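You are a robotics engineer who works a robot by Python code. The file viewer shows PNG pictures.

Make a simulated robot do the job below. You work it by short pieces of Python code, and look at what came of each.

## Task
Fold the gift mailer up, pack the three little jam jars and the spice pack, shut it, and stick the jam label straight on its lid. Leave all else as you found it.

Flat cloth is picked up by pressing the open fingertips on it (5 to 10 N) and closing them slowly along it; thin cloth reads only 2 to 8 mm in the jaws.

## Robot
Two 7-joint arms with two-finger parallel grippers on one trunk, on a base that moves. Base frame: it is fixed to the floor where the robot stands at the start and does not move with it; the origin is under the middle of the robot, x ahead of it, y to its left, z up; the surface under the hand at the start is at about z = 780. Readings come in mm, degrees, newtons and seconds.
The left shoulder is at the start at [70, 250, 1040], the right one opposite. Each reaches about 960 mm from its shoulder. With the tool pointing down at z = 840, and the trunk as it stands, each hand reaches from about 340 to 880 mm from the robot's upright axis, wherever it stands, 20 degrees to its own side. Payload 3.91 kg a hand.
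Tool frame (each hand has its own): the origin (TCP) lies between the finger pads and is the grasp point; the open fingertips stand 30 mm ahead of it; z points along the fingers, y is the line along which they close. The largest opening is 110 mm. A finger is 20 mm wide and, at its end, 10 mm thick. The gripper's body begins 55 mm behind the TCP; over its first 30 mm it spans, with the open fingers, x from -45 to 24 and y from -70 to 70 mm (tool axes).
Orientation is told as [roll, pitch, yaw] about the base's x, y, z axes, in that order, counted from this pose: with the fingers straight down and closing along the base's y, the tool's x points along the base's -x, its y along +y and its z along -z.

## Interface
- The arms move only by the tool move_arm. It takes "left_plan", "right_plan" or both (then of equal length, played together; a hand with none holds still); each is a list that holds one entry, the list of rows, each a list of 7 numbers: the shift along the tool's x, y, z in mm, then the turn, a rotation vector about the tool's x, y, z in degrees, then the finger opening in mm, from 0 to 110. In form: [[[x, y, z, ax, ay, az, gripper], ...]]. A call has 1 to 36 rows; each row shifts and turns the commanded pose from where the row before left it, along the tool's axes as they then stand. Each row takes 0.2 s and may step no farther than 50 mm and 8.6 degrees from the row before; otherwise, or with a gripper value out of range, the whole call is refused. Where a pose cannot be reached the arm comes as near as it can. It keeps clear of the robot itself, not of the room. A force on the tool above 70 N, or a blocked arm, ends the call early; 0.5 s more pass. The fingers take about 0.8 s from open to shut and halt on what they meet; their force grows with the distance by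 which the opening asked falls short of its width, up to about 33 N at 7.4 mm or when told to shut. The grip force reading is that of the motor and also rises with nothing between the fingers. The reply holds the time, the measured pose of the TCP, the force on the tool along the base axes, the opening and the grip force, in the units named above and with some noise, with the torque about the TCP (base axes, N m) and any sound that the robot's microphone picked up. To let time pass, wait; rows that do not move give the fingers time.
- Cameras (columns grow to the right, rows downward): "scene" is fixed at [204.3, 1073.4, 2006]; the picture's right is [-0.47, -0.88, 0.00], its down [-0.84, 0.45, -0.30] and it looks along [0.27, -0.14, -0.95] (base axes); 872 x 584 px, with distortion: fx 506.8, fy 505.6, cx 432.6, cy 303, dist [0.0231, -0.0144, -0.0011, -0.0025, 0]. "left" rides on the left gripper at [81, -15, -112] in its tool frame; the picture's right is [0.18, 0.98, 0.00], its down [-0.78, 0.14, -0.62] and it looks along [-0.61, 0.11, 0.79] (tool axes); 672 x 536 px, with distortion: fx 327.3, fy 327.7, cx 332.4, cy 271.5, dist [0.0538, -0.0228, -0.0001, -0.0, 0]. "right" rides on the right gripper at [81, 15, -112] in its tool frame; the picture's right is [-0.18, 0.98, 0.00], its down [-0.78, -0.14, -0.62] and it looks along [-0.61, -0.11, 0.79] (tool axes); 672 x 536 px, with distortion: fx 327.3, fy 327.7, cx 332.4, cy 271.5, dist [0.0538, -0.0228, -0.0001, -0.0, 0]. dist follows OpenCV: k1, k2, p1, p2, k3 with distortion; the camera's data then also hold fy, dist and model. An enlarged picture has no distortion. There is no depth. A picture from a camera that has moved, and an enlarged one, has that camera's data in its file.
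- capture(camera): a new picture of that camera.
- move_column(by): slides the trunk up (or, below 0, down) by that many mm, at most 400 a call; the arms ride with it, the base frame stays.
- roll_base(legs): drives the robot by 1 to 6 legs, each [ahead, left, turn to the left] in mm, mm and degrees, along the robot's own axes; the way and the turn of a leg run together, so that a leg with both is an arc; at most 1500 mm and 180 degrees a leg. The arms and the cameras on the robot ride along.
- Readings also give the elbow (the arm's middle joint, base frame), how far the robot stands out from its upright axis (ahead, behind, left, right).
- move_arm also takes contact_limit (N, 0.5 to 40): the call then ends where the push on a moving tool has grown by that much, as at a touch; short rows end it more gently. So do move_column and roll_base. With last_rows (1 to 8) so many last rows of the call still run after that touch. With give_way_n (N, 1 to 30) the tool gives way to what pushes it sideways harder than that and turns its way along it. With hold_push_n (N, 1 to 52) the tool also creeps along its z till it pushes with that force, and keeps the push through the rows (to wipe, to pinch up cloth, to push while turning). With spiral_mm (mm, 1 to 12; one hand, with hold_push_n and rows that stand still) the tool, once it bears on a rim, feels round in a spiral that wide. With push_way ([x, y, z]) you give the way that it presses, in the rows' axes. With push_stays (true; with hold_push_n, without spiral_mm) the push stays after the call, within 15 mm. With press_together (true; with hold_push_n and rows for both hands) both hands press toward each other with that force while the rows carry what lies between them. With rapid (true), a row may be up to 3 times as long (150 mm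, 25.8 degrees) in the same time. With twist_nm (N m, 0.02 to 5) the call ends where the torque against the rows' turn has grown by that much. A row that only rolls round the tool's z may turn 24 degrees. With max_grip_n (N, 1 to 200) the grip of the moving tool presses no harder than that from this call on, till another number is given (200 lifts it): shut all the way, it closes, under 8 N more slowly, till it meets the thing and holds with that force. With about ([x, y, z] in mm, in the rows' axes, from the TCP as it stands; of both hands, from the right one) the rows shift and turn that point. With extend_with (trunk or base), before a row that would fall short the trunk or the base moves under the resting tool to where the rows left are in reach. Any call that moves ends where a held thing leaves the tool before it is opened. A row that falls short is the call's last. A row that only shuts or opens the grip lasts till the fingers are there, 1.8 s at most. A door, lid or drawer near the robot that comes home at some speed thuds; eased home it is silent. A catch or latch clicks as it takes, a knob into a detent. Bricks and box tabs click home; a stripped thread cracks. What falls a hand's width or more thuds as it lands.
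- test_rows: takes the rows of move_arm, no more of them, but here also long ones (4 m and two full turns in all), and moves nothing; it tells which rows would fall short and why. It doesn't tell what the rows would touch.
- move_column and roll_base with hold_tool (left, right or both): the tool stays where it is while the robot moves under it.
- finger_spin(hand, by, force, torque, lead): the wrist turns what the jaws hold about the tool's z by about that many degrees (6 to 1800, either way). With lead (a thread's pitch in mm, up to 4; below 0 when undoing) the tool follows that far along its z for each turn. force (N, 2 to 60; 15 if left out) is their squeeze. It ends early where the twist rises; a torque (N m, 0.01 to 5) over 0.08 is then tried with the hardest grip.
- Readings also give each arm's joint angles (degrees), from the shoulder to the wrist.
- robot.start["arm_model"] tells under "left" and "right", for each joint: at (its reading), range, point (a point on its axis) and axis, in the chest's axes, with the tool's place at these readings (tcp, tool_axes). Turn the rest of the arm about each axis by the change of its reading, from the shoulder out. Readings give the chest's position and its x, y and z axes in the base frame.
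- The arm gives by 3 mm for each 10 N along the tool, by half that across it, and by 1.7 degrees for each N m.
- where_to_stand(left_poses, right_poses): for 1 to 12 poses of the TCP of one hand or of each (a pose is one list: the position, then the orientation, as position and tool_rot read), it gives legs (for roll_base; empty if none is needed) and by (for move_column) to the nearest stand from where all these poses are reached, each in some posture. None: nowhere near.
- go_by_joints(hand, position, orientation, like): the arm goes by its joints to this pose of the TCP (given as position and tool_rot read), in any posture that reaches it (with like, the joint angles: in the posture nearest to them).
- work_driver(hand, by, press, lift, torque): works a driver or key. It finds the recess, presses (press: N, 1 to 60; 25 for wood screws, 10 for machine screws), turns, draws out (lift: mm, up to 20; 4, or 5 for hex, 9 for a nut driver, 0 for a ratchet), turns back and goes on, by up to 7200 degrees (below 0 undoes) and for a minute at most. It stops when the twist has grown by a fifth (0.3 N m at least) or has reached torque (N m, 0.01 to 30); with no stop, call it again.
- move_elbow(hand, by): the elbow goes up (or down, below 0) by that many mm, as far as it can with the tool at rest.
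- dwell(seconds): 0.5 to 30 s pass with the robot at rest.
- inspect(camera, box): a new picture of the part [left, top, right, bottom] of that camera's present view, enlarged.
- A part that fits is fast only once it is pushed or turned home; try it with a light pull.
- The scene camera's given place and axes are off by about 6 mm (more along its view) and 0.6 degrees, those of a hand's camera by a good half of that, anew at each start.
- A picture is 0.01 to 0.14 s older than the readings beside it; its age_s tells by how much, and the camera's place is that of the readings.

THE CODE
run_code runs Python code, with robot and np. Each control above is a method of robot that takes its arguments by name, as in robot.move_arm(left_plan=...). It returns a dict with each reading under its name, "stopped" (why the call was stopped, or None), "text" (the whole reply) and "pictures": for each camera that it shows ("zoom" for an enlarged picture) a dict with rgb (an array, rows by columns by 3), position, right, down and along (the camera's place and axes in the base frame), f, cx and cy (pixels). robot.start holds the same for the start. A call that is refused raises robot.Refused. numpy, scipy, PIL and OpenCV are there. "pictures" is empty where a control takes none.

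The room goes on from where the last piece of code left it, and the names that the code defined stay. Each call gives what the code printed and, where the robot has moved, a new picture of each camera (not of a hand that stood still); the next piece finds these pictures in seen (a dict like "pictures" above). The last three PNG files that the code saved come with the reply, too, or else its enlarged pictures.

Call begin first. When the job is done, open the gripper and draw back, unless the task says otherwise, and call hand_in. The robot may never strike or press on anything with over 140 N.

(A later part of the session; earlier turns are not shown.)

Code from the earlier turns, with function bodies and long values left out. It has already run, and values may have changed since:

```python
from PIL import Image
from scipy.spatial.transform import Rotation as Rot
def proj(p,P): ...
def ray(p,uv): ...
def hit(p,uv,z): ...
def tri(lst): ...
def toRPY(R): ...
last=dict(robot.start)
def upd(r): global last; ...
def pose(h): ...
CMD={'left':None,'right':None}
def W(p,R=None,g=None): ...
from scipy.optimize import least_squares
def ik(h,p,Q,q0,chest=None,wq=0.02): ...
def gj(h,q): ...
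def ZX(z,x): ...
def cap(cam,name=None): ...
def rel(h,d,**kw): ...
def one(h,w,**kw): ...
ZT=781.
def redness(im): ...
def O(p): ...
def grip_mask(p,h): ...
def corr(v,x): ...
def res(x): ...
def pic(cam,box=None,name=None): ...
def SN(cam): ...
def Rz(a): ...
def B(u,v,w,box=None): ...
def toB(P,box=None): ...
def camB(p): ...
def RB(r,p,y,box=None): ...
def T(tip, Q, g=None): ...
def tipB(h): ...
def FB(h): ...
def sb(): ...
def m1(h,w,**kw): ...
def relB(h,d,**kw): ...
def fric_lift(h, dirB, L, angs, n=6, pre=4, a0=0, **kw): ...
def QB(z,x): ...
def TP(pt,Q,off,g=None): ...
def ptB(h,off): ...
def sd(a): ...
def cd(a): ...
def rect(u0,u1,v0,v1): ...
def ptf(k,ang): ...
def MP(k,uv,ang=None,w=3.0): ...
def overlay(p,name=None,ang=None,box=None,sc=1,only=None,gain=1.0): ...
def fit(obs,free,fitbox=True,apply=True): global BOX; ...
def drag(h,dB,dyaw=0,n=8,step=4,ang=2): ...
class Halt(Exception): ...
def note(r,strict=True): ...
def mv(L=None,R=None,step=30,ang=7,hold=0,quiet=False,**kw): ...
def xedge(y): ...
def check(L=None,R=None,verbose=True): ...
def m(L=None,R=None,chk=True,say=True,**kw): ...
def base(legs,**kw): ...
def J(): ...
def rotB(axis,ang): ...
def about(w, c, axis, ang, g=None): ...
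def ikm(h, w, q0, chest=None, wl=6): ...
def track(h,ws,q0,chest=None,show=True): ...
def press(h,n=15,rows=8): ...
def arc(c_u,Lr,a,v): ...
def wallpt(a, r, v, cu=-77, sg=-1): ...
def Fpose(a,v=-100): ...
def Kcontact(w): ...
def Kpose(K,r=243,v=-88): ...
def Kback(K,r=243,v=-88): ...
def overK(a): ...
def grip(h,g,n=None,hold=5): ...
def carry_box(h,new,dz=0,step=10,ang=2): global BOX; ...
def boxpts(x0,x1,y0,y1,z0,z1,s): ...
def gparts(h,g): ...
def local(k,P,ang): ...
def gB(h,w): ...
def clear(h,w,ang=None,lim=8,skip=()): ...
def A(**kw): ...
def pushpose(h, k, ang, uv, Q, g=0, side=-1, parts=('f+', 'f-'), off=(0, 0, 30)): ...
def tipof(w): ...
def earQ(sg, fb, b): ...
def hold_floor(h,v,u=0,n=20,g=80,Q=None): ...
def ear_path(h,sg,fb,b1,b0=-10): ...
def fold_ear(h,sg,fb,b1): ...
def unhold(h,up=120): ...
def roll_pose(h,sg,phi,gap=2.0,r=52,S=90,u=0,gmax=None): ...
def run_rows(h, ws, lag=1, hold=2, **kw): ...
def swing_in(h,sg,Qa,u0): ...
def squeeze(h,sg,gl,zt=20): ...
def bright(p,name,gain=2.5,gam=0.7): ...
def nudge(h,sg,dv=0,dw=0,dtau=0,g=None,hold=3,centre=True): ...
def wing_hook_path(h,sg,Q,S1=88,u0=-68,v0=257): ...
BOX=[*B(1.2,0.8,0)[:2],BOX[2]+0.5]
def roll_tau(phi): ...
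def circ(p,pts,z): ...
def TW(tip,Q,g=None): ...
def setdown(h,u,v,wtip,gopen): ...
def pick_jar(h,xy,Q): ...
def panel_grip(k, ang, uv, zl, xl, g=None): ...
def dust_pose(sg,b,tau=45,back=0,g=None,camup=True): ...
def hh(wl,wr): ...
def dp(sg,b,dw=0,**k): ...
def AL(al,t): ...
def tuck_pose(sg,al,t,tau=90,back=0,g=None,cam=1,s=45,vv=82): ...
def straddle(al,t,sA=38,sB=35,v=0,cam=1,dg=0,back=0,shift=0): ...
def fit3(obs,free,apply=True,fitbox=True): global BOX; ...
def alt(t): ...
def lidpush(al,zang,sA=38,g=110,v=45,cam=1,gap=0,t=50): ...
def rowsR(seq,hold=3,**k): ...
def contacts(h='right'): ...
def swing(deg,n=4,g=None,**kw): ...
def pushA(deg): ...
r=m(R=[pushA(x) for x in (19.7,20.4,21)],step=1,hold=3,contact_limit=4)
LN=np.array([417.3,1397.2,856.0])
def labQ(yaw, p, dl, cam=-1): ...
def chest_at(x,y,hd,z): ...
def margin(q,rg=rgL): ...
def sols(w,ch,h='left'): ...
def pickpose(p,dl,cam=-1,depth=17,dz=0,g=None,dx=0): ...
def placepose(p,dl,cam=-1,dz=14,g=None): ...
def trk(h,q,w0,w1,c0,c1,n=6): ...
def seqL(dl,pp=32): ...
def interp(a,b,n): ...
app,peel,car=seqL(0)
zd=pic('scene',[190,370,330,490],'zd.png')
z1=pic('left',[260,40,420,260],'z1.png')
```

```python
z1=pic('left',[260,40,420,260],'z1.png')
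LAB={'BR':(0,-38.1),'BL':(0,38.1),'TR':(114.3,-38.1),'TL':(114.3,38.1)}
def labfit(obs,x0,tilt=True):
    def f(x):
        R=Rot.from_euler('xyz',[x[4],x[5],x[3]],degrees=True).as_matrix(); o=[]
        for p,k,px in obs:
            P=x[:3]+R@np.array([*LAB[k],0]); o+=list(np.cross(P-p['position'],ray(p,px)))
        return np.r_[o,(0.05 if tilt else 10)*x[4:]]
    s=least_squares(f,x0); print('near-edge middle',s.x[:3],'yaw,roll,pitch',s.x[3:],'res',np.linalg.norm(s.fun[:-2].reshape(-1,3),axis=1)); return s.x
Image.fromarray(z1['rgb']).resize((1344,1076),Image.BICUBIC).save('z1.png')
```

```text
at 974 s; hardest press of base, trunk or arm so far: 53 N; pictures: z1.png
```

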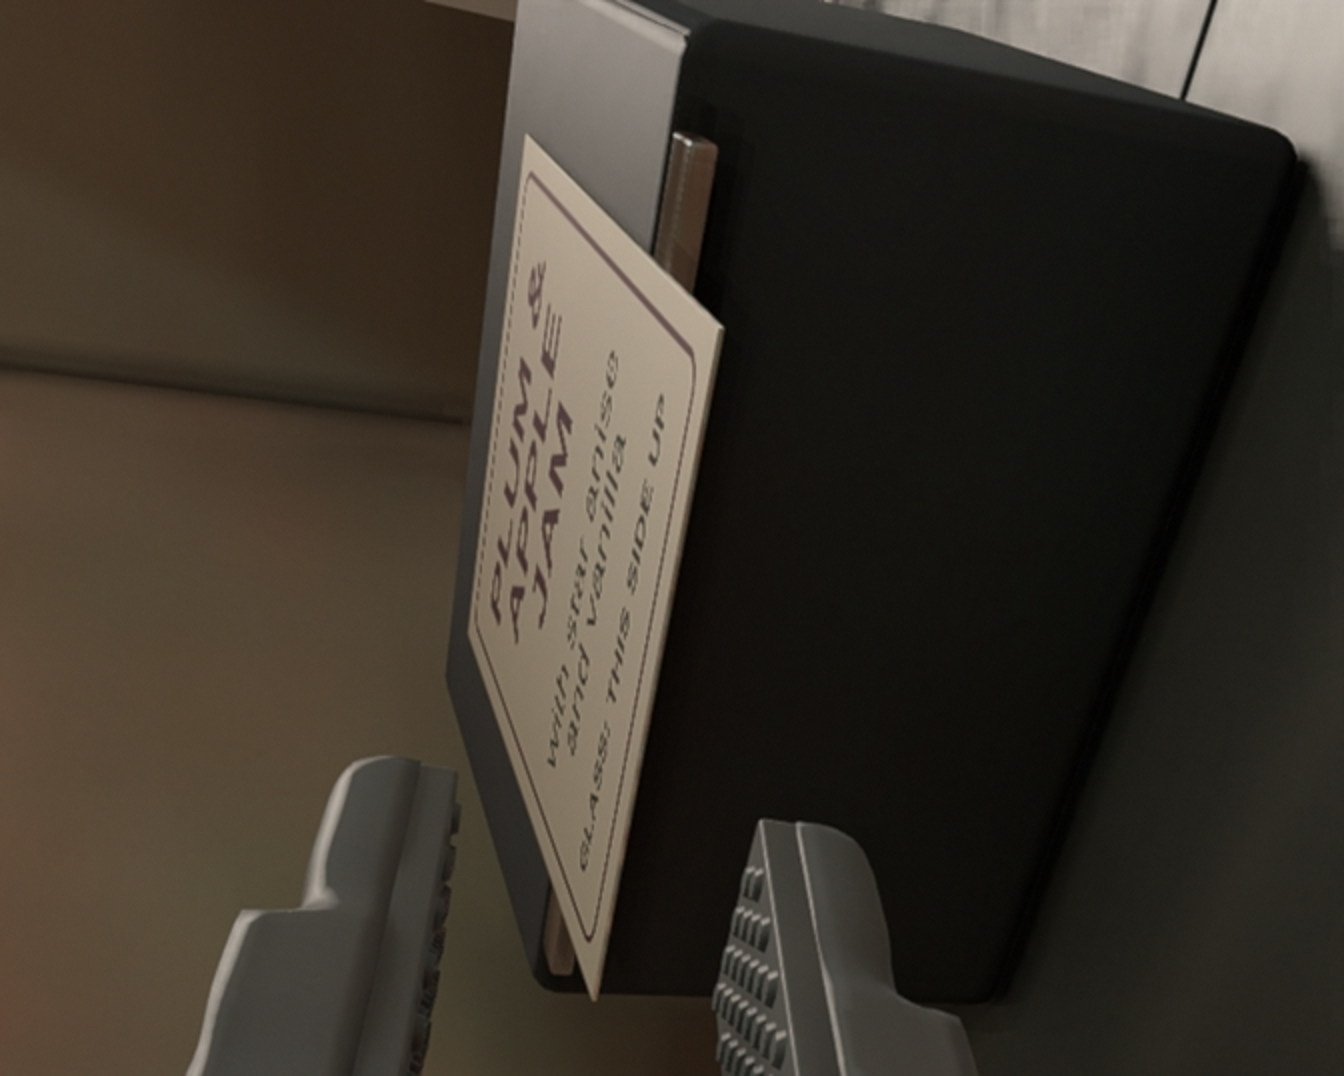

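```python
obs=[(z1,'BR',(361.5,163.5)),(z1,'BL',(298,500)),(z1,'TR',(263,66.5)),(z1,'TL',(234,319))]
x=labfit(obs,np.r_[LN,5,0,0]); x=labfit(obs,np.r_[LN,5,0,0],tilt=False)
print('bar',hit(z1,(358,72),x[2]-2), 'tip',pose('left')[0]+30*pose('left')[1][:,2])
# check the camera against the fingertips
p,Q=pose('left'); g=last['left_opening']
print([proj(z1,(p+Q@np.array([10,s*g/2,30]))[None])[0] for s in (1,-1)])
```

```text
near-edge middle [ 412.9 1387.6  854.2] yaw,roll,pitch [ 5.9 -0.  -0.2] res [0.2 0.2 0.3 0.3]
near-edge middle [ 412.7 1387.5  854.5] yaw,roll,pitch [ 6. -0. -0.] res [0.3 0.3 0.3 0.3]
bar [ 437.6 1339.4  852.5] tip [ 389.2 1394.7  866.8]
[array([355.8, 407.7]), array([221.4, 385.7])]
at 974 s; hardest press of base, trunk or arm so far: 53 N; pictures: none, as the robot has not moved
```

```python
LN=np.array([412.8,1387.5,855.5]); LY=6.0
CMD['left']=None
m(L=[pickpose(12,0,dx=-35,dz=9)],step=8,hold=3)
CMD['left']=None
m(L=[pickpose(12,0,dx=-20,dz=5),pickpose(12,0,dz=1.5)],step=6,hold=3,contact_limit=4)
p,Q=pose('left'); print(p+30*Q[:,2],toRPY(Q),toRPY(pickpose(12,0)[1]))
z1=pic('left',[230,60,430,320],'z1.png')
zd=pic('scene',[190,370,330,490],'zd.png'); J()
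```

```text
L tip [-85.8 560.   84.3] F [ 0.3 -1.   0.3] op 25.8 | R tip [ -61.  -259.2  219.9] F [ 0.6 -0.5 -0.5] op 59.5
  L tip [-52.1 561.3  75.4] F [-0.3 -0.6 -0.1] op 25.8 | R tip [ -60.9 -259.4  219.8] F [-0.4 -0.8 -0.3] op 59.5
[ 428.4 1390.   856.4] [-78.4   0.2  96.2] [-78.   0.  96.]
L [-16.8, 79.9, -24.9, 91.9, -87.8, -30.3, -102.6] [-66.7, 1355.2, 1148.3] 
R [93.1, 44.8, -94.9, 108.5, -88.9, 86.6, -26.6] [352.2, 232.8, 1245.0] chest [-61.6, 713.8, 1228.0]
at 977 s; hardest press of base, trunk or arm so far: 53 N; pictures: scene, left, z1.png, zd.png
```

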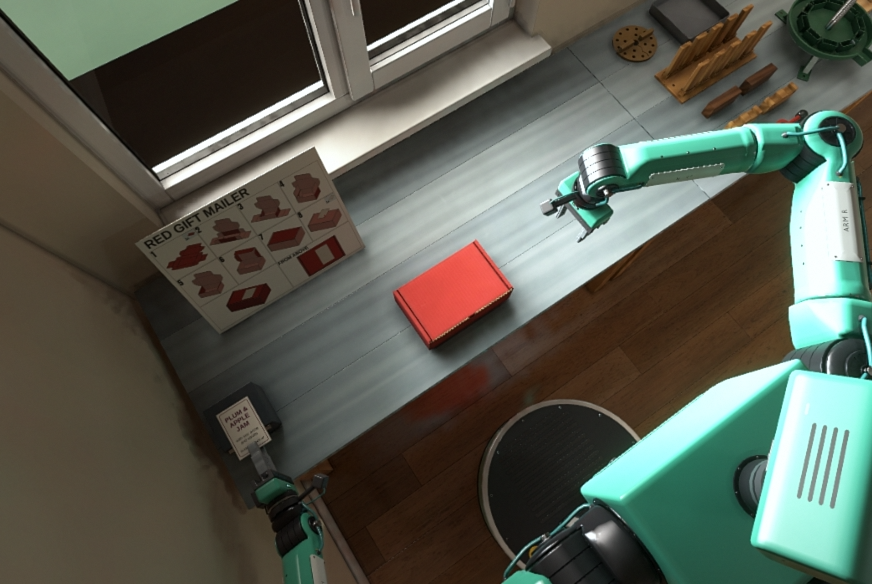

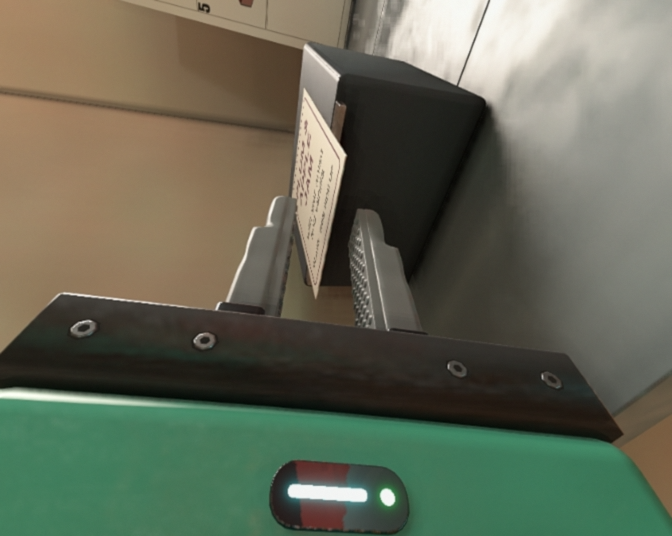

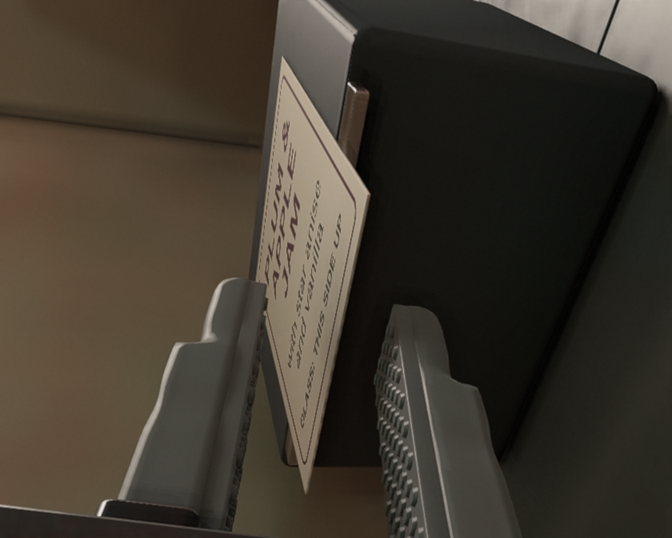

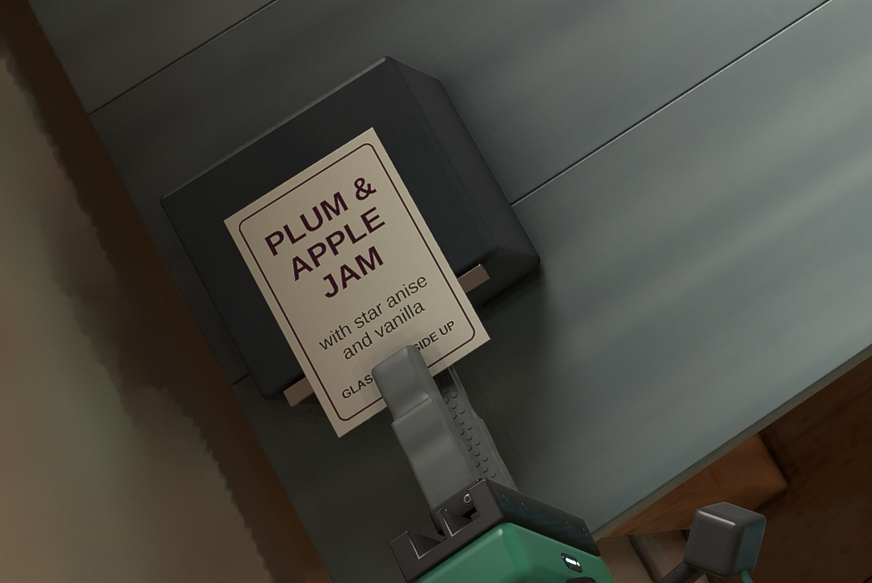

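```python
grip('left',0,18,hold=8)
print(last['left_mean force'],last['left_moment'])
z1=pic('left',[230,60,430,320],'z0.png')
m(L=[pickpose(15,0,dz=9,dx=0.5)],step=2,ang=1,hold=3,contact_limit=5)
print(last['left_mean force'],last['left_moment'])
z1=pic('left',[230,60,430,320],'z1.png')
zd=pic('scene',[190,370,330,490],'zd.png')
```

```text
L tip [-50.9 559.3  76.1] F [ 1.  -0.   1.6] op 0.7 | R tip [ -60.9 -259.4  219.8] F [-0.5  0.3 -0.1] op 59.5
  grip 0.7 17.3
[0.18, 0.01, 0.46] [0.03, -0.19, 0.02]
  L tip [-52.  559.3  83.8] F [-0.7 -0.6  1.2] op 0.5 | R tip [ -60.9 -259.4  219.8] F [1.2 0.6 0.2] op 59.5
[0.38, 0.39, 1.47] [0.05, -0.17, 0.02]
at 982 s; hardest press of base, trunk or arm so far: 53 N; pictures: scene, left, z0.png, z1.png, zd.png
```

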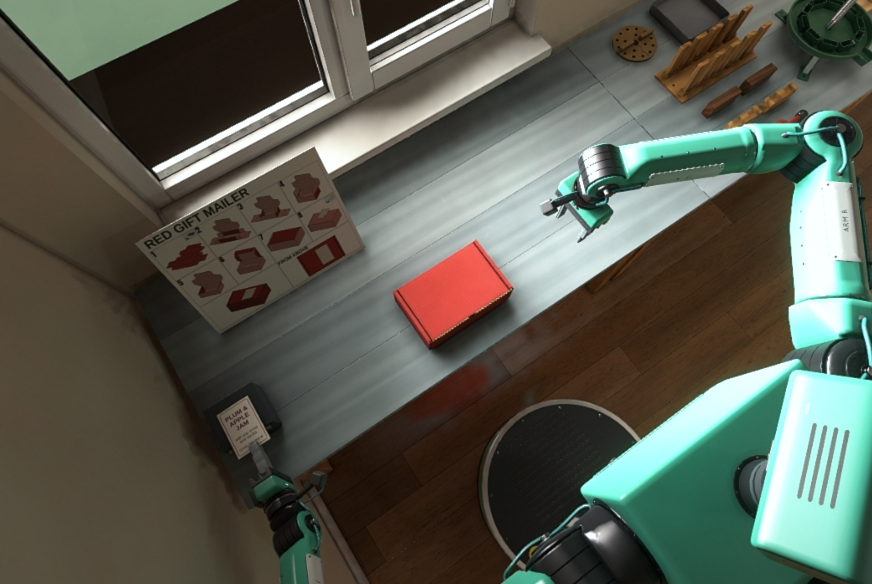

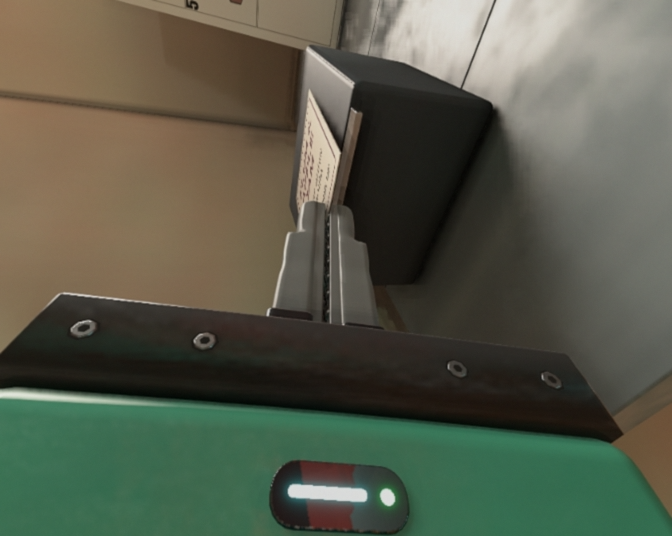

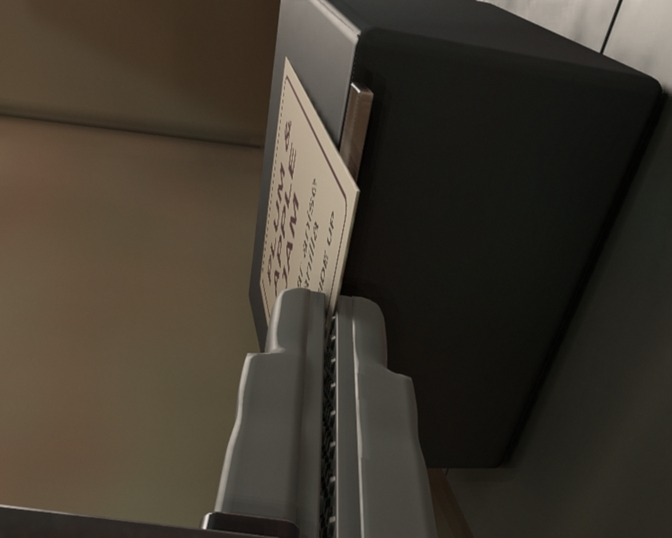

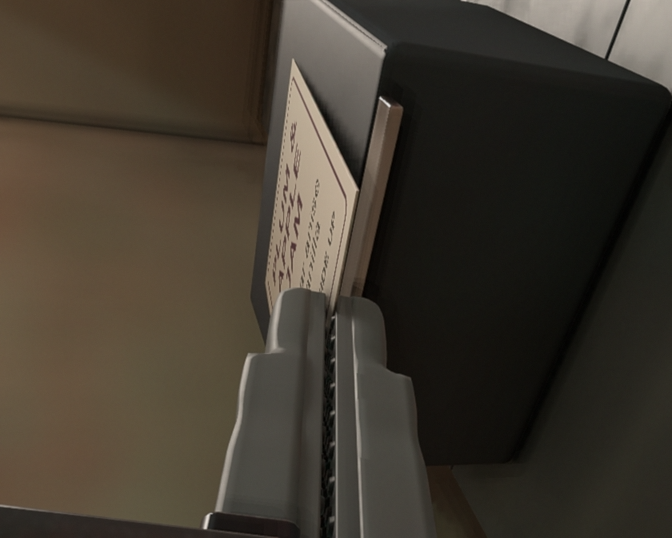

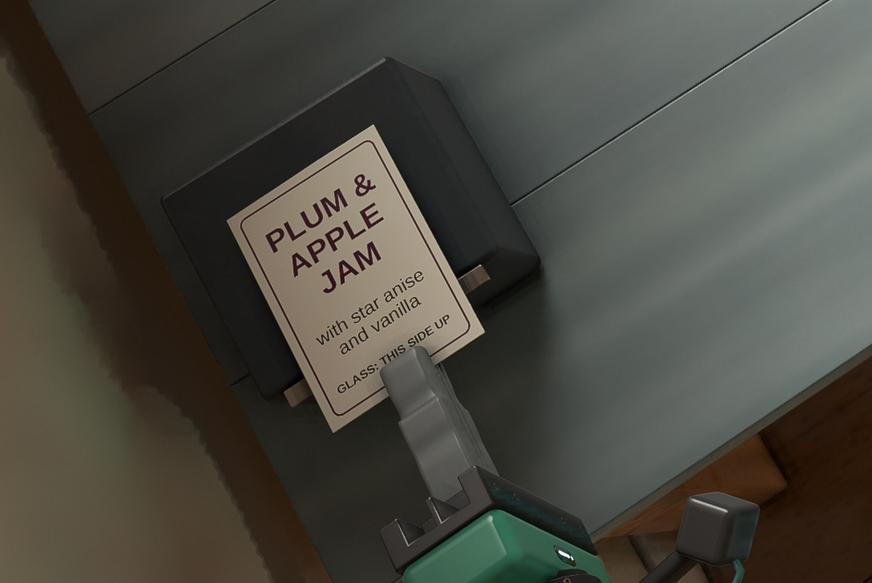

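```python
m(L=[pickpose(8,0,dz=17,dx=0.5),pickpose(5,0,dz=40,dx=0.5)],step=4,ang=1.5,hold=3,contact_limit=5)
print(last['left_mean force'],last['left_moment'])
m(L=[pickpose(8,0,dz=100,dx=0.5)],step=12,ang=2,hold=3)
z1=pic('left',[230,40,430,300],'z1.png')
zd=pic('scene',[180,370,320,490],'zd.png'); J()
```

```text
L tip [-50.4 561.  115. ] F [ 0.3 -0.1  0.9] op 0.0 | R tip [ -60.9 -259.4  219.8] F [ 0.5 -0.3  0.1] op 59.5
[-0.01, 0.03, 0.06] [0.01, -0.02, 0.0]
  L tip [-51.8 560.9 173.6] F [-0.8 -0.5 -0.1] op 0.0 | R tip [ -60.9 -259.4  219.8] F [-0.4 -0.7  0.2] op 59.5
L [-22.5, 97.9, -27.3, 100.8, -74.7, -43.8, -100.4] [-25.5, 1363.9, 1272.7] 
R [92.4, 44.8, -95.2, 108.5, -89.6, 85.9, -26.6] [352.6, 233.3, 1245.7] chest [-62.4, 713.3, 1236.1]
at 987 s; hardest press of base, trunk or arm so far: 53 N; pictures: scene, left, z1.png, zd.png
```

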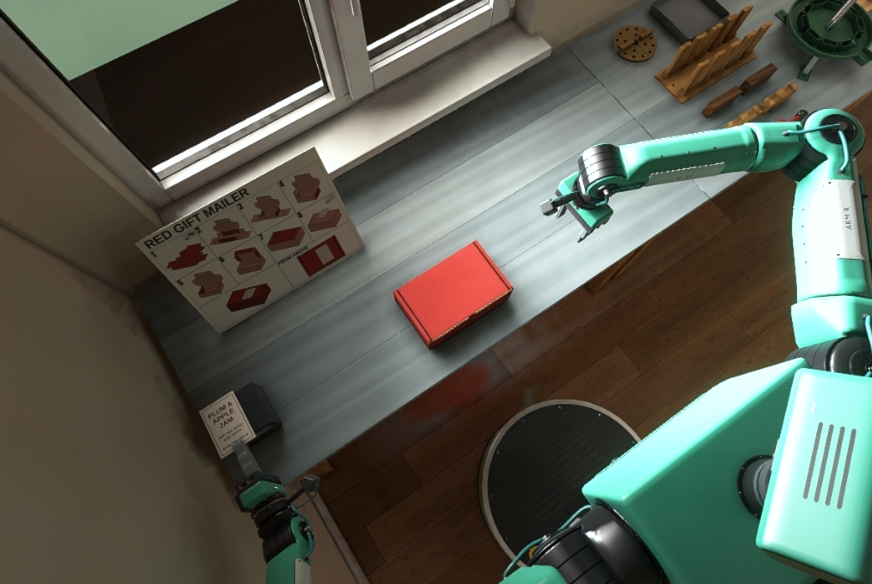

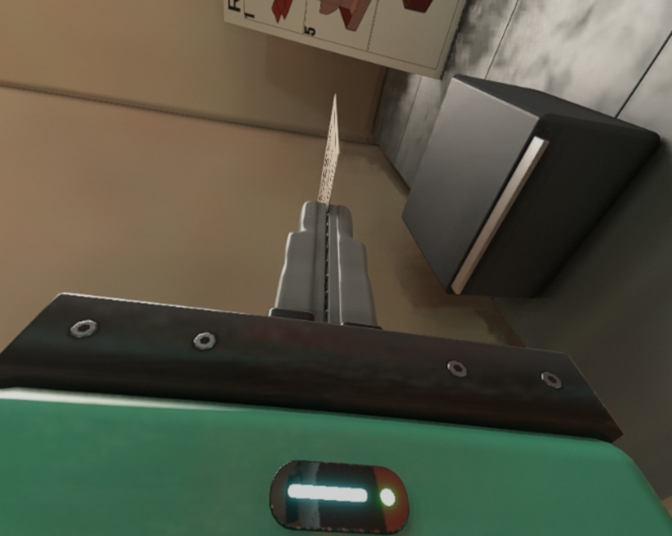

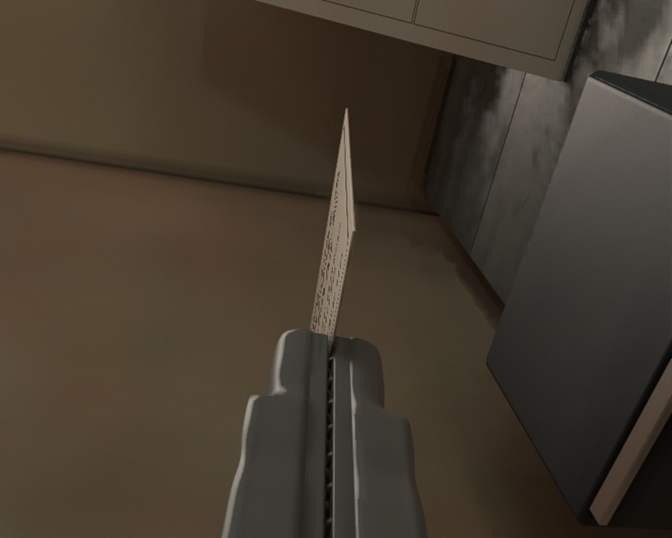

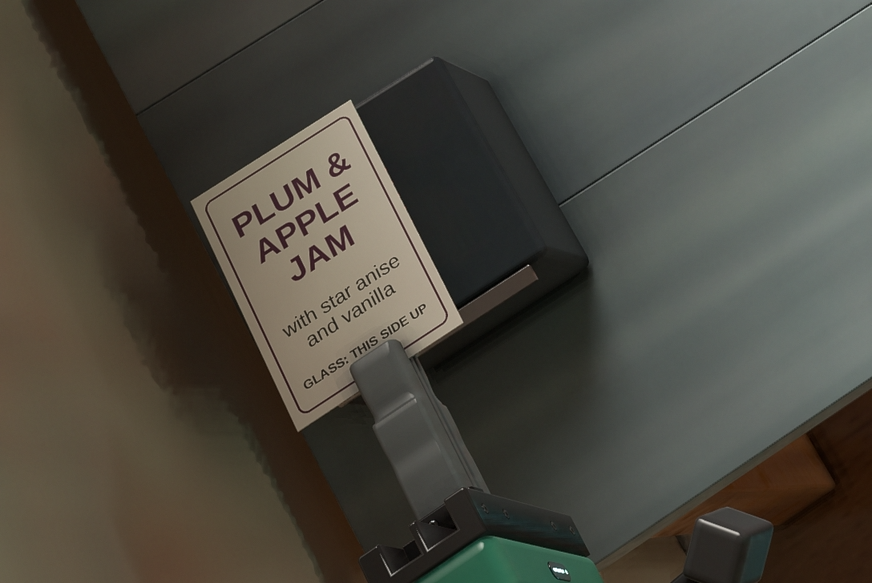

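```python
CMD['left']=None
def placepose(p,dl=0,cam=-1,dz=14,g=None,du=0,dv=0,dyaw=0): return T([-57+14+du,-20.6+dv,77+dz],labQ(BOX[2]+dyaw,p,dl,cam),g)
ends=[placepose(8,dz=70),placepose(8,dz=14)]
for name,via in {'a':[TW([430,1250,980],labQ(0,20,0)),TW([480,1050,980],labQ(-25,25,0)),TW([490,900,960],labQ(-15,15,0))],
 'b':[TW([430,1250,1000],labQ(0,35,0)),TW([500,1050,980],labQ(-35,45,0)),TW([490,850,950],labQ(-35,20,0))],
 'c':[TW([460,1250,960],labQ(0,8,0)),TW([520,1050,950],labQ(-35,8,0)),TW([500,830,930],labQ(-40,8,0))],
 'd':[TW([460,1250,960],labQ(6,8,0)),TW([560,1050,950],labQ(6,8,0)),TW([540,830,930],labQ(6,8,0))]}.items():
    print(name,check(L=via),check(L=via+ends))
print(robot.where_to_stand(left_poses=[list(w[0])+list(toRPY(w[1])) for w in ends],right_poses=[list(T([45,-20,77],RB(0,0,-90))[0])+list(toRPY(RB(0,0,-90)))])['text'])
```

```text
a True True
TEST(16 rows): left hand would fall short: row 15, 16 (row 15: joint 1, 2 at its end (1 is at the shoulder); short by 9.0 mm and 1.0 degrees; another posture of the arm reaches the last pose; with extend_with the robot looks for a place from which the rows are in reach)
TEST(22 rows): left hand would fall short: row 15, 16, 17, 18, 19, 20, 21, 22 (row 15: joint 1, 2 at its end (1 is at the shoulder); short by 9.0 mm and 1.0 degrees; another posture of the arm reaches the last pose; with extend_with the robot looks for a place from which the rows are in reach)
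b False False
c True True
d True True
legs: [[75.0, 0.0, 0.0]]
by: 0.0
at 987 s; hardest press of base, trunk or arm so far: 53 N; pictures: scene
```

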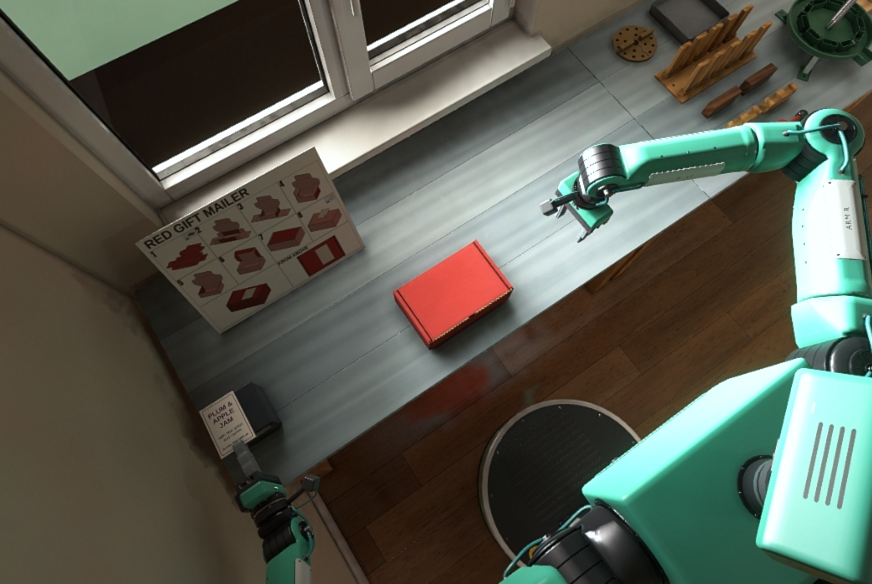

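```python
via=[TW([460,1250,965],labQ(0,8,0)),TW([520,1050,965],labQ(-35,8,0)),TW([500,850,960],labQ(-35,8,0))]
m(L=via[:2],step=25,ang=5,hold=1); J()
CMD['left']=None
ok=check(L=via[2:]+ends); print(ok)
if ok:
    m(L=via[2:]+[placepose(8,dz=85)],step=20,ang=4,hold=2); J()
zs=pic('scene',[385,235,535,375],'zs.png')
```

```text
L tip [  5.8 213.5 182.3] F [ 0.3  0.3 -0.6] op 0.0 | R tip [ -61.6 -259.7  219.3] F [0.3 0.8 0.5] op 59.5
L [4.5, 52.6, -17.0, 109.1, -73.8, 18.8, -145.9] [-13.4, 1284.1, 990.6] 
R [92.4, 44.8, -95.2, 108.5, -89.6, 86.0, -26.5] [352.6, 233.3, 1245.7] chest [-62.6, 712.9, 1235.3]
True
  L tip [-43.4 -21.5 162. ] F [ 0.   0.2 -0.2] op 0.0 | R tip [ -60.9 -261.   219.3] F [-0.1 -0.4  0.5] op 59.5
L [63.2, 24.5, -107.4, 117.3, -25.4, -99.2, -166.8] [289.3, 1147.2, 1063.7] 
R [92.4, 44.8, -95.2, 108.7, -89.7, 86.0, -26.4] [350.4, 234.1, 1246.2] chest [-61.4, 711.5, 1237.0]
at 996 s; hardest press of base, trunk or arm so far: 53 N; pictures: scene, left, zs.png
```

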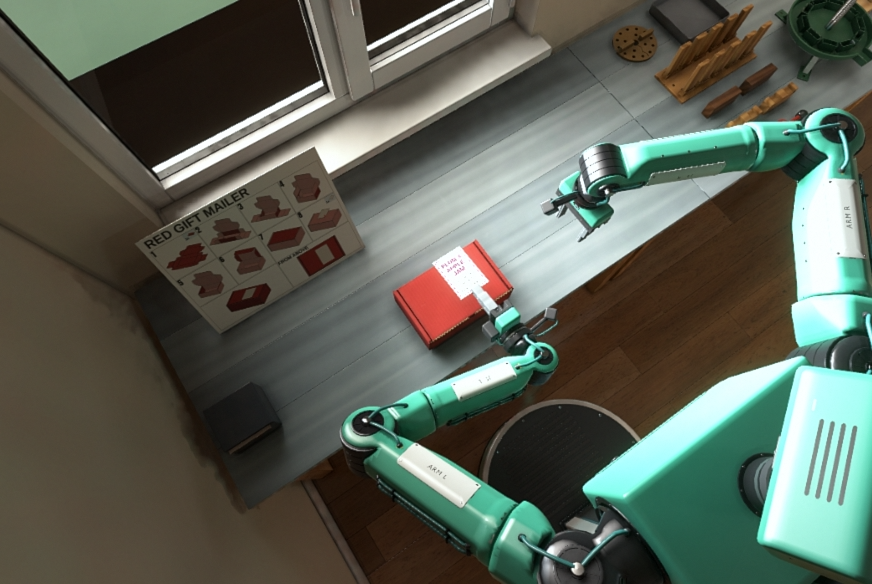

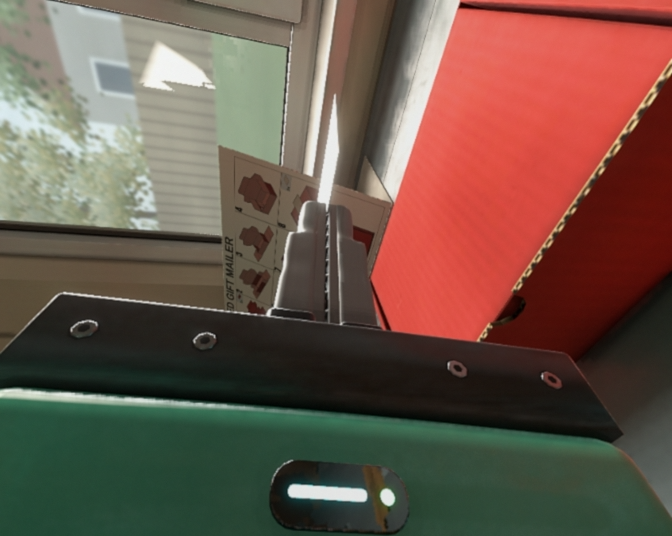

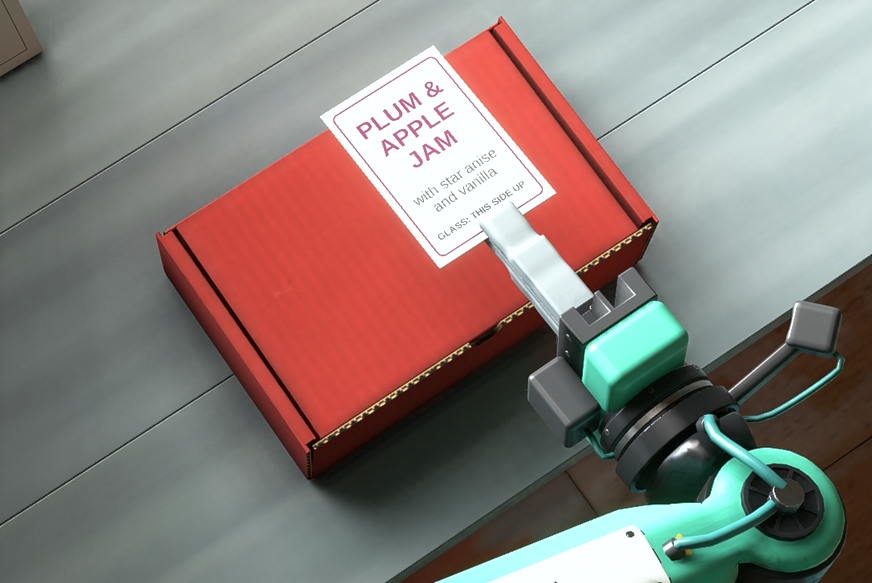

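```python
CMD['left']=None; CMD['right']=None
print(check(L=[placepose(8,dz=15),placepose(8,dz=18,du=-25),placepose(8,dz=30,du=-50),placepose(8,dz=90,du=-50)]))
m(L=[placepose(8,dz=28)],step=10,hold=2); J()
QP=RB(0,0,-90)
m(R=[T([20,-150,200],QP,0),T([40,-75,160],QP,0)],step=25,hold=3); J()
zs=pic('scene',[385,235,535,375],'zs.png')
pr=pic('right',name='r.png')
zl=pic('left',[280,40,672,360],'zl.png')
```

```text
True
  L tip [-43.  -20.6 103.4] F [ 0.4 -0.3  0.2] op 0.0 | R tip [ -60.8 -261.2  219.2] F [-0.5 -0.   0.5] op 59.5
L [59.6, 23.6, -111.0, 110.9, -29.6, -95.8, -161.1] [280.8, 1140.3, 1041.3] 
R [92.4, 44.8, -95.2, 108.7, -89.7, 85.9, -26.4] [350.4, 234.1, 1246.2] chest [-61.4, 711.4, 1237.3]
  L tip [-43.1 -20.1 103.7] F [ 0.4 -0.2  0.3] op 0.0 | R tip [ 40.1 -75.2 159.6] F [-0.1  0.8 -0.4] op 0.1
L [59.6, 23.6, -111.0, 111.0, -29.6, -95.8, -161.2] [280.8, 1140.3, 1041.3] 
R [86.2, 13.9, -95.3, 76.2, -92.2, 82.8, -27.6] [428.6, 432.5, 1211.5] chest [-59.6, 712.3, 1237.9]
at 1001 s; hardest press of base, trunk or arm so far: 53 N; pictures: scene, right, left, zs.png, r.png, zl.png
```

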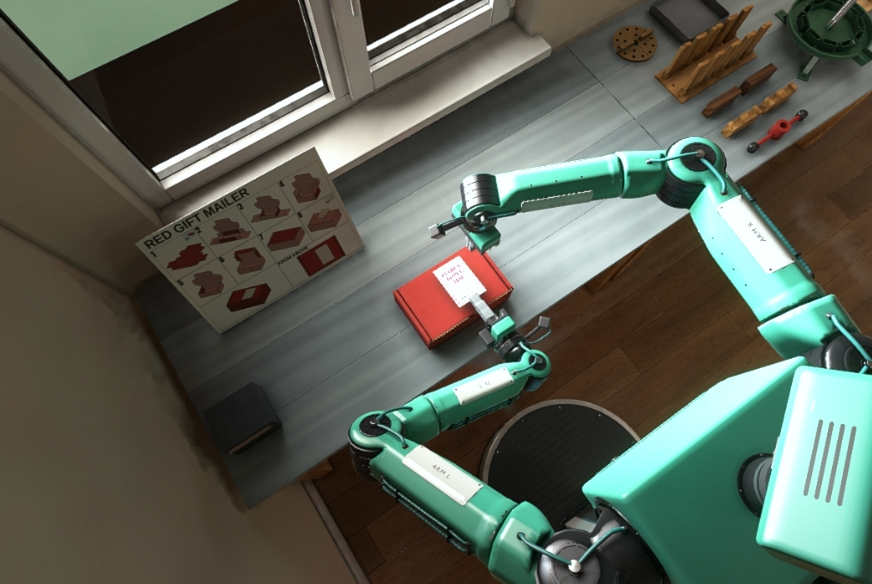

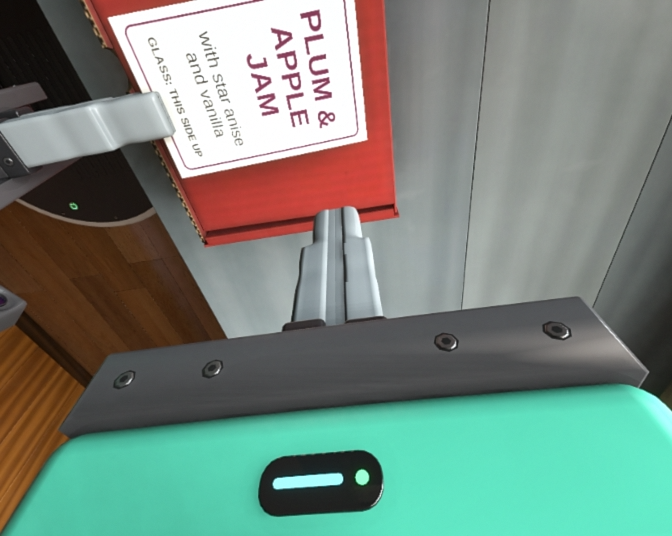

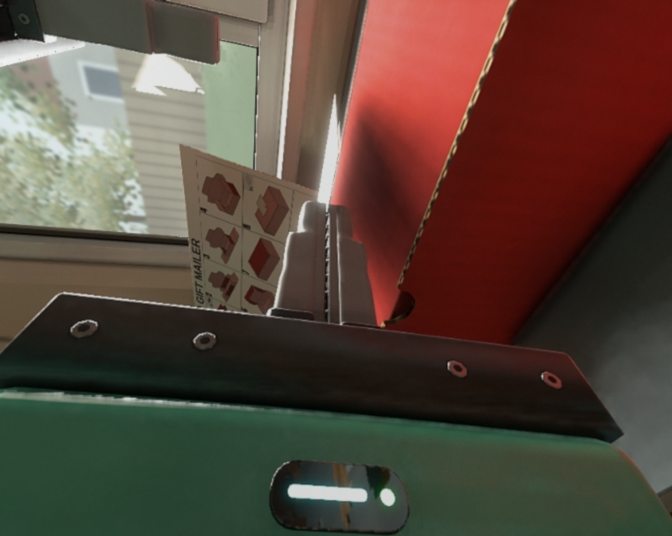

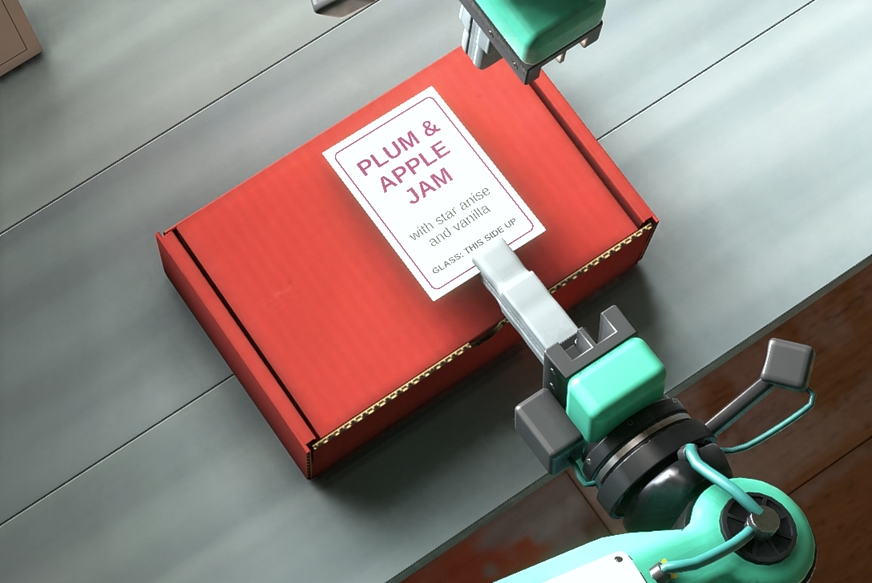

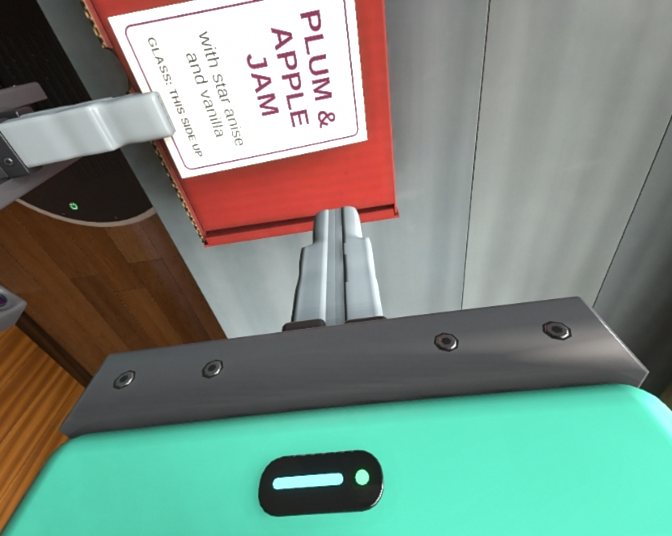

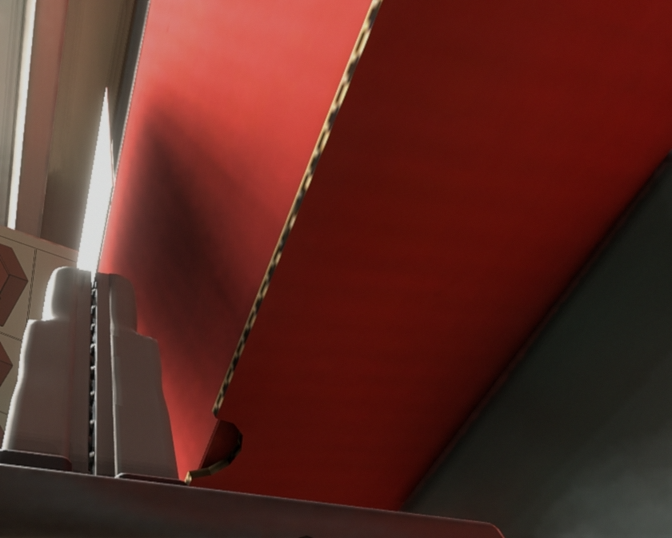

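```python
def onplane(p,px,P0,n):
    d=ray(p,px); return p['position']+d*((P0-p['position'])@n)/(d@n)
pL,QL_=pose('left')
def rep(C):
    for k,v in C.items(): print('  ',k,v.round(1))
    a=[]
    for s,e,off in (('BL','TL',0),('BR','TR',0),('BR','BL',90),('TR','TL',90)):
        if s in C and e in C: d=C[e]-C[s]; a.append(round(np.degrees(np.arctan2(d[1],d[0]))-off,2))
    print('   yaw',a,'centre',((C['BL']+C['TR'])/2).round(1))
rep({k:toB(onplane(zs,px,pL,QL_[:,1])) for k,px in {'TL':(322,153),'TR':(432,86),'BR':(545,230),'BL':(433,301)}.items()})
for px,w in (((156,235),78),((659,221),78),((313,446),77.5),((653,225),77.5),((175,229),78.5)): print('box',toB(hit(zs,px,ZT+w)).round(1))
rep({k:toB(onplane(pr,px,pL,QL_[:,1])) for k,px in {'TR':(367,141),'BR':(183,178),'BL':(107,16)}.items()})
for px,w in (((206,247),78),((399,216),78),((384,0),78.5),((396,205),78.5)): print('box',toB(hit(pr,px,ZT+w)).round(1))
print(toRPY(QL_),toRPY(placepose(8)[1]))
```

```text
TL [62.7 18.  88.7]
   TR [ 61.3 -59.3  89.2]
   BR [-52.3 -56.9 105.2]
   BL [-51.1  20.  104.7]
   yaw [np.float64(-1.0), np.float64(-1.22), np.float64(-0.87), np.float64(-1.06)] centre [  5.1 -19.6  97. ]
box [ 77.9 124.1  78. ]
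box [ -78.9 -123.1   78. ]
box [-77.1 119.   77.5]
box [ -78.8 -118.9   77.5]
box [ 74.6 113.   78.5]
   TR [ 59.8 -59.8  89.4]
   BR [-56.4 -57.3 105.7]
   BL [-55.7  22.1 105.3]
   yaw [np.float64(-1.22), np.float64(-0.49)] centre [  2.1 -18.9  97.4]
box [ -79.5 -123.5   78. ]
box [  78.2 -122.3   78. ]
box [76.8  5.2 78.5]
box [  76.4 -112.5   78.5]
[-82.    0.3  95.3] [-82.    0.   95.9]
at 1001 s; hardest press of base, trunk or arm so far: 53 N; pictures: none, as the robot has not moved
```

```python
CMD['left']=None
# rotate about the label's centre and shift
c=B(3.6,-19.3,97); pL,QL_=pose('left')
def adj(p,Q,c,dyaw,d): 
    R=Rz(dyaw); return c+R@(p-c)+Rz(BOX[2])@np.array(d,float), R@Q
p2,Q2=adj(pL,QL_,c,1.0,[-3.8,-1.2,0])
far=B(57.2,-20.6,89)
Rp=rotB([0,1,0],2.0); p3=far+Rp@(p2-far)+[0,0,-6]; Q3=Rp@Q2
print(toB(p3+30*Q3[:,2]),toRPY(Q3))
m(L=[W(p3,Q3)],step=3,ang=1,hold=4); J()
m(R=[T([30,-60,175],QP,0)],step=15,hold=3)
zs=pic('scene',[420,245,510,325],'zs.png')
pr=pic('right',name='r.png')
zl=pic('left',[290,60,420,230],'zl.png')
```

```text
[-46.3 -22.1 101.3] [-80.    0.3  96.3]
  L tip [-46.5 -22.8 103.4] F [-0.1 -0.1 -0.1] op 0.0 | R tip [ 40.2 -75.2 159.7] F [-0.2 -0.1  0.1] op 0.1
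L [59.1, 22.9, -109.9, 111.3, -27.5, -97.0, -161.9] [286.2, 1137.4, 1038.5] 
R [86.2, 13.9, -95.3, 76.2, -92.2, 82.8, -27.6] [428.6, 432.5, 1211.5] chest [-59.6, 712.5, 1237.9]
  L tip [-46.3 -22.7 103.4] F [ 0.1 -0.   0.3] op 0.0 | R tip [ 31.2 -59.8 174.8] F [-0.6  0.5  0.3] op 0.1
at 1003 s; hardest press of base, trunk or arm so far: 53 N; pictures: scene, right, zs.png, r.png, zl.png
```

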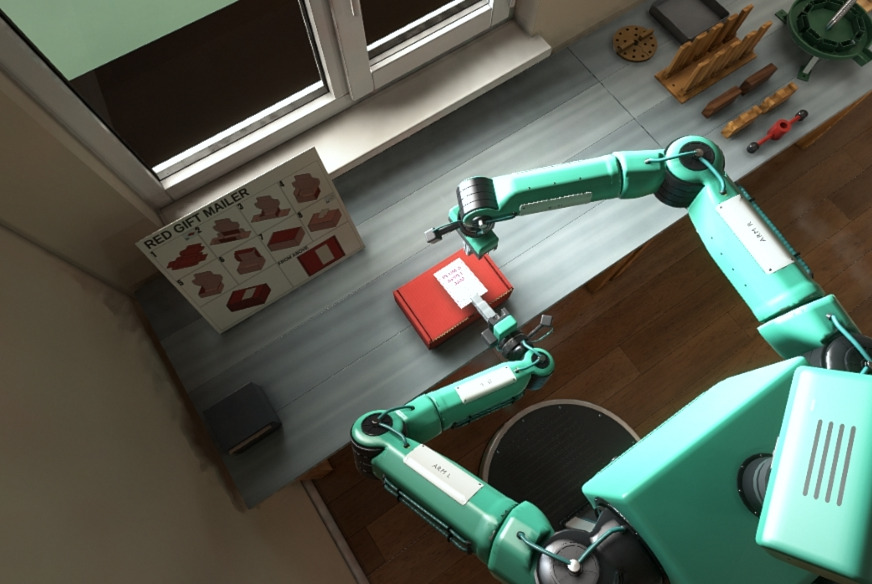

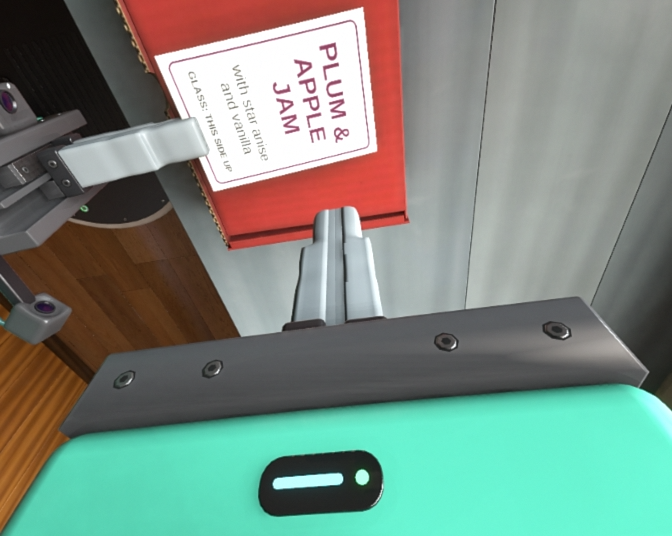

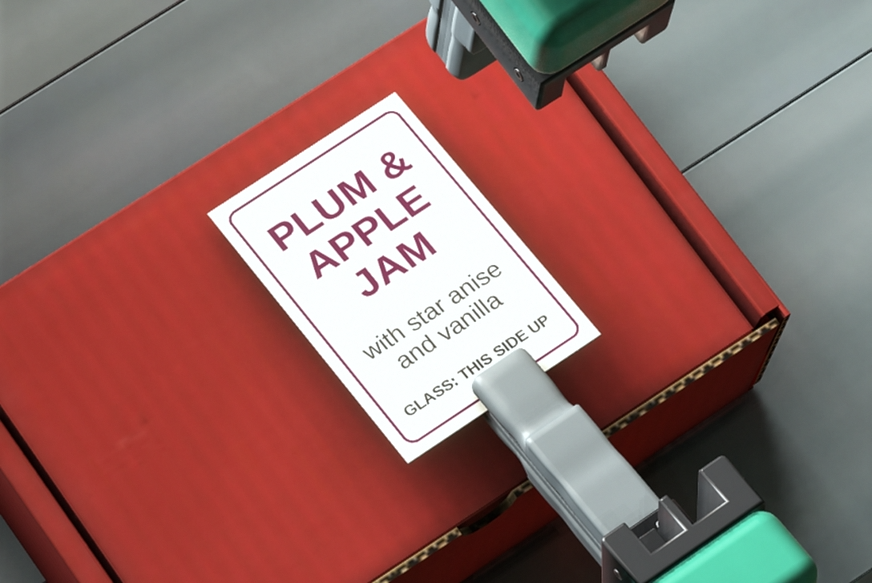

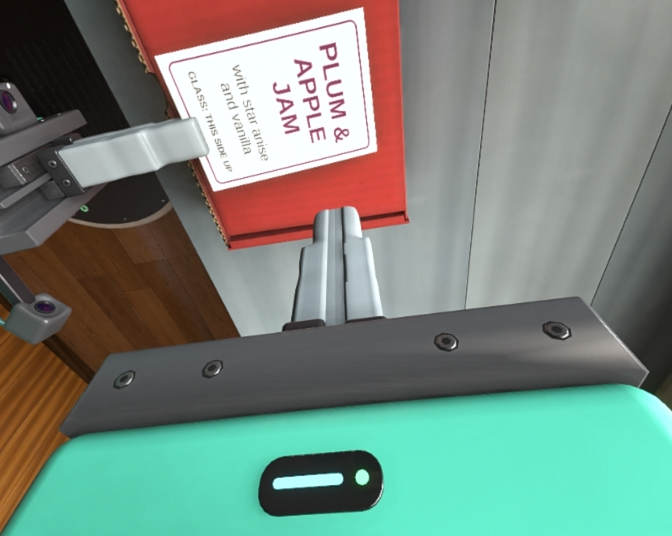

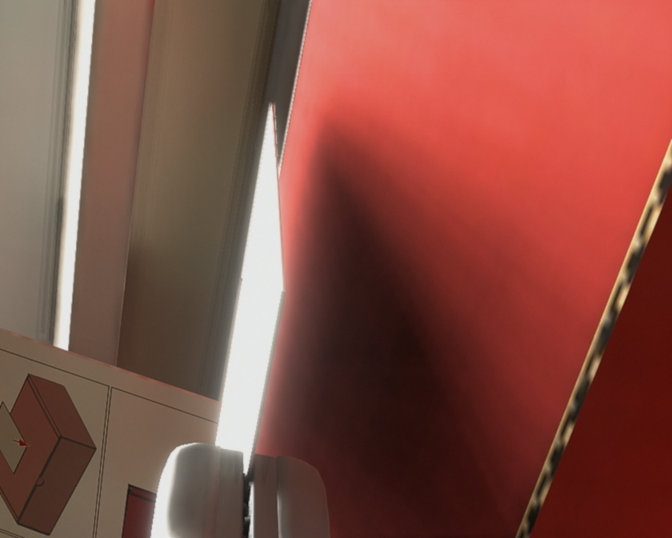

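```python
pL,QL_=pose('left')
S4={'TL':(207,213),'TR':(395,92),'BR':(601,334),'BL':(409,463)}; R4={'TL':(363,8),'TR':(377,152),'BR':(214,191),'BL':(154,56)}
rep({k:toB(onplane(zs,px,pL,QL_[:,1])) for k,px in S4.items()})
rep({k:toB(onplane(pr,px,pL,QL_[:,1])) for k,px in R4.items()})
rep({k:toB(tri([(zs,S4[k]),(pr,R4[k])])[0]) for k in S4})
for px,w in (((229,249),78),((409,222),78),((398,0),78.5),((406,211),78.5)): print('box',toB(hit(pr,px,ZT+w)).round(1))
print('box',toB(hit(zs,(790,316),ZT+78)).round(1))
```

```text
TL [57.7 19.  84.5]
   TR [ 58.1 -58.   85.2]
   BR [-55.3 -58.7 105.4]
   BL [-56.   18.  104.8]
   yaw [np.float64(0.47), np.float64(0.35), np.float64(0.59), np.float64(0.31)] centre [  1. -20.  95.]
   TL [57.3 18.8 84.6]
   TR [ 57.7 -59.2  85.3]
   BR [-56.8 -59.2 105.6]
   BL [-57.8  18.6 105.1]
   yaw [np.float64(0.11), np.float64(0.0), np.float64(0.77), np.float64(0.29)] centre [ -0.1 -20.3  95.2]
   TL [57.4 19.  85.1]
   TR [ 57.4 -57.8  87.9]
   BR [-55.8 -58.2 107.8]
   BL [-56.7  18.6 107.5]
   yaw [np.float64(0.17), np.float64(0.22), np.float64(0.67), np.float64(0.02)] centre [  0.4 -19.6  97.7]
box [ -78.2 -122.4   78. ]
box [  78.7 -122.9   78. ]
box [77.2 18.6 78.5]
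box [  76.7 -112.1   78.5]
box [ -79.3 -122.7   78. ]
at 1003 s; hardest press of base, trunk or arm so far: 53 N; pictures: none, as the robot has not moved
```

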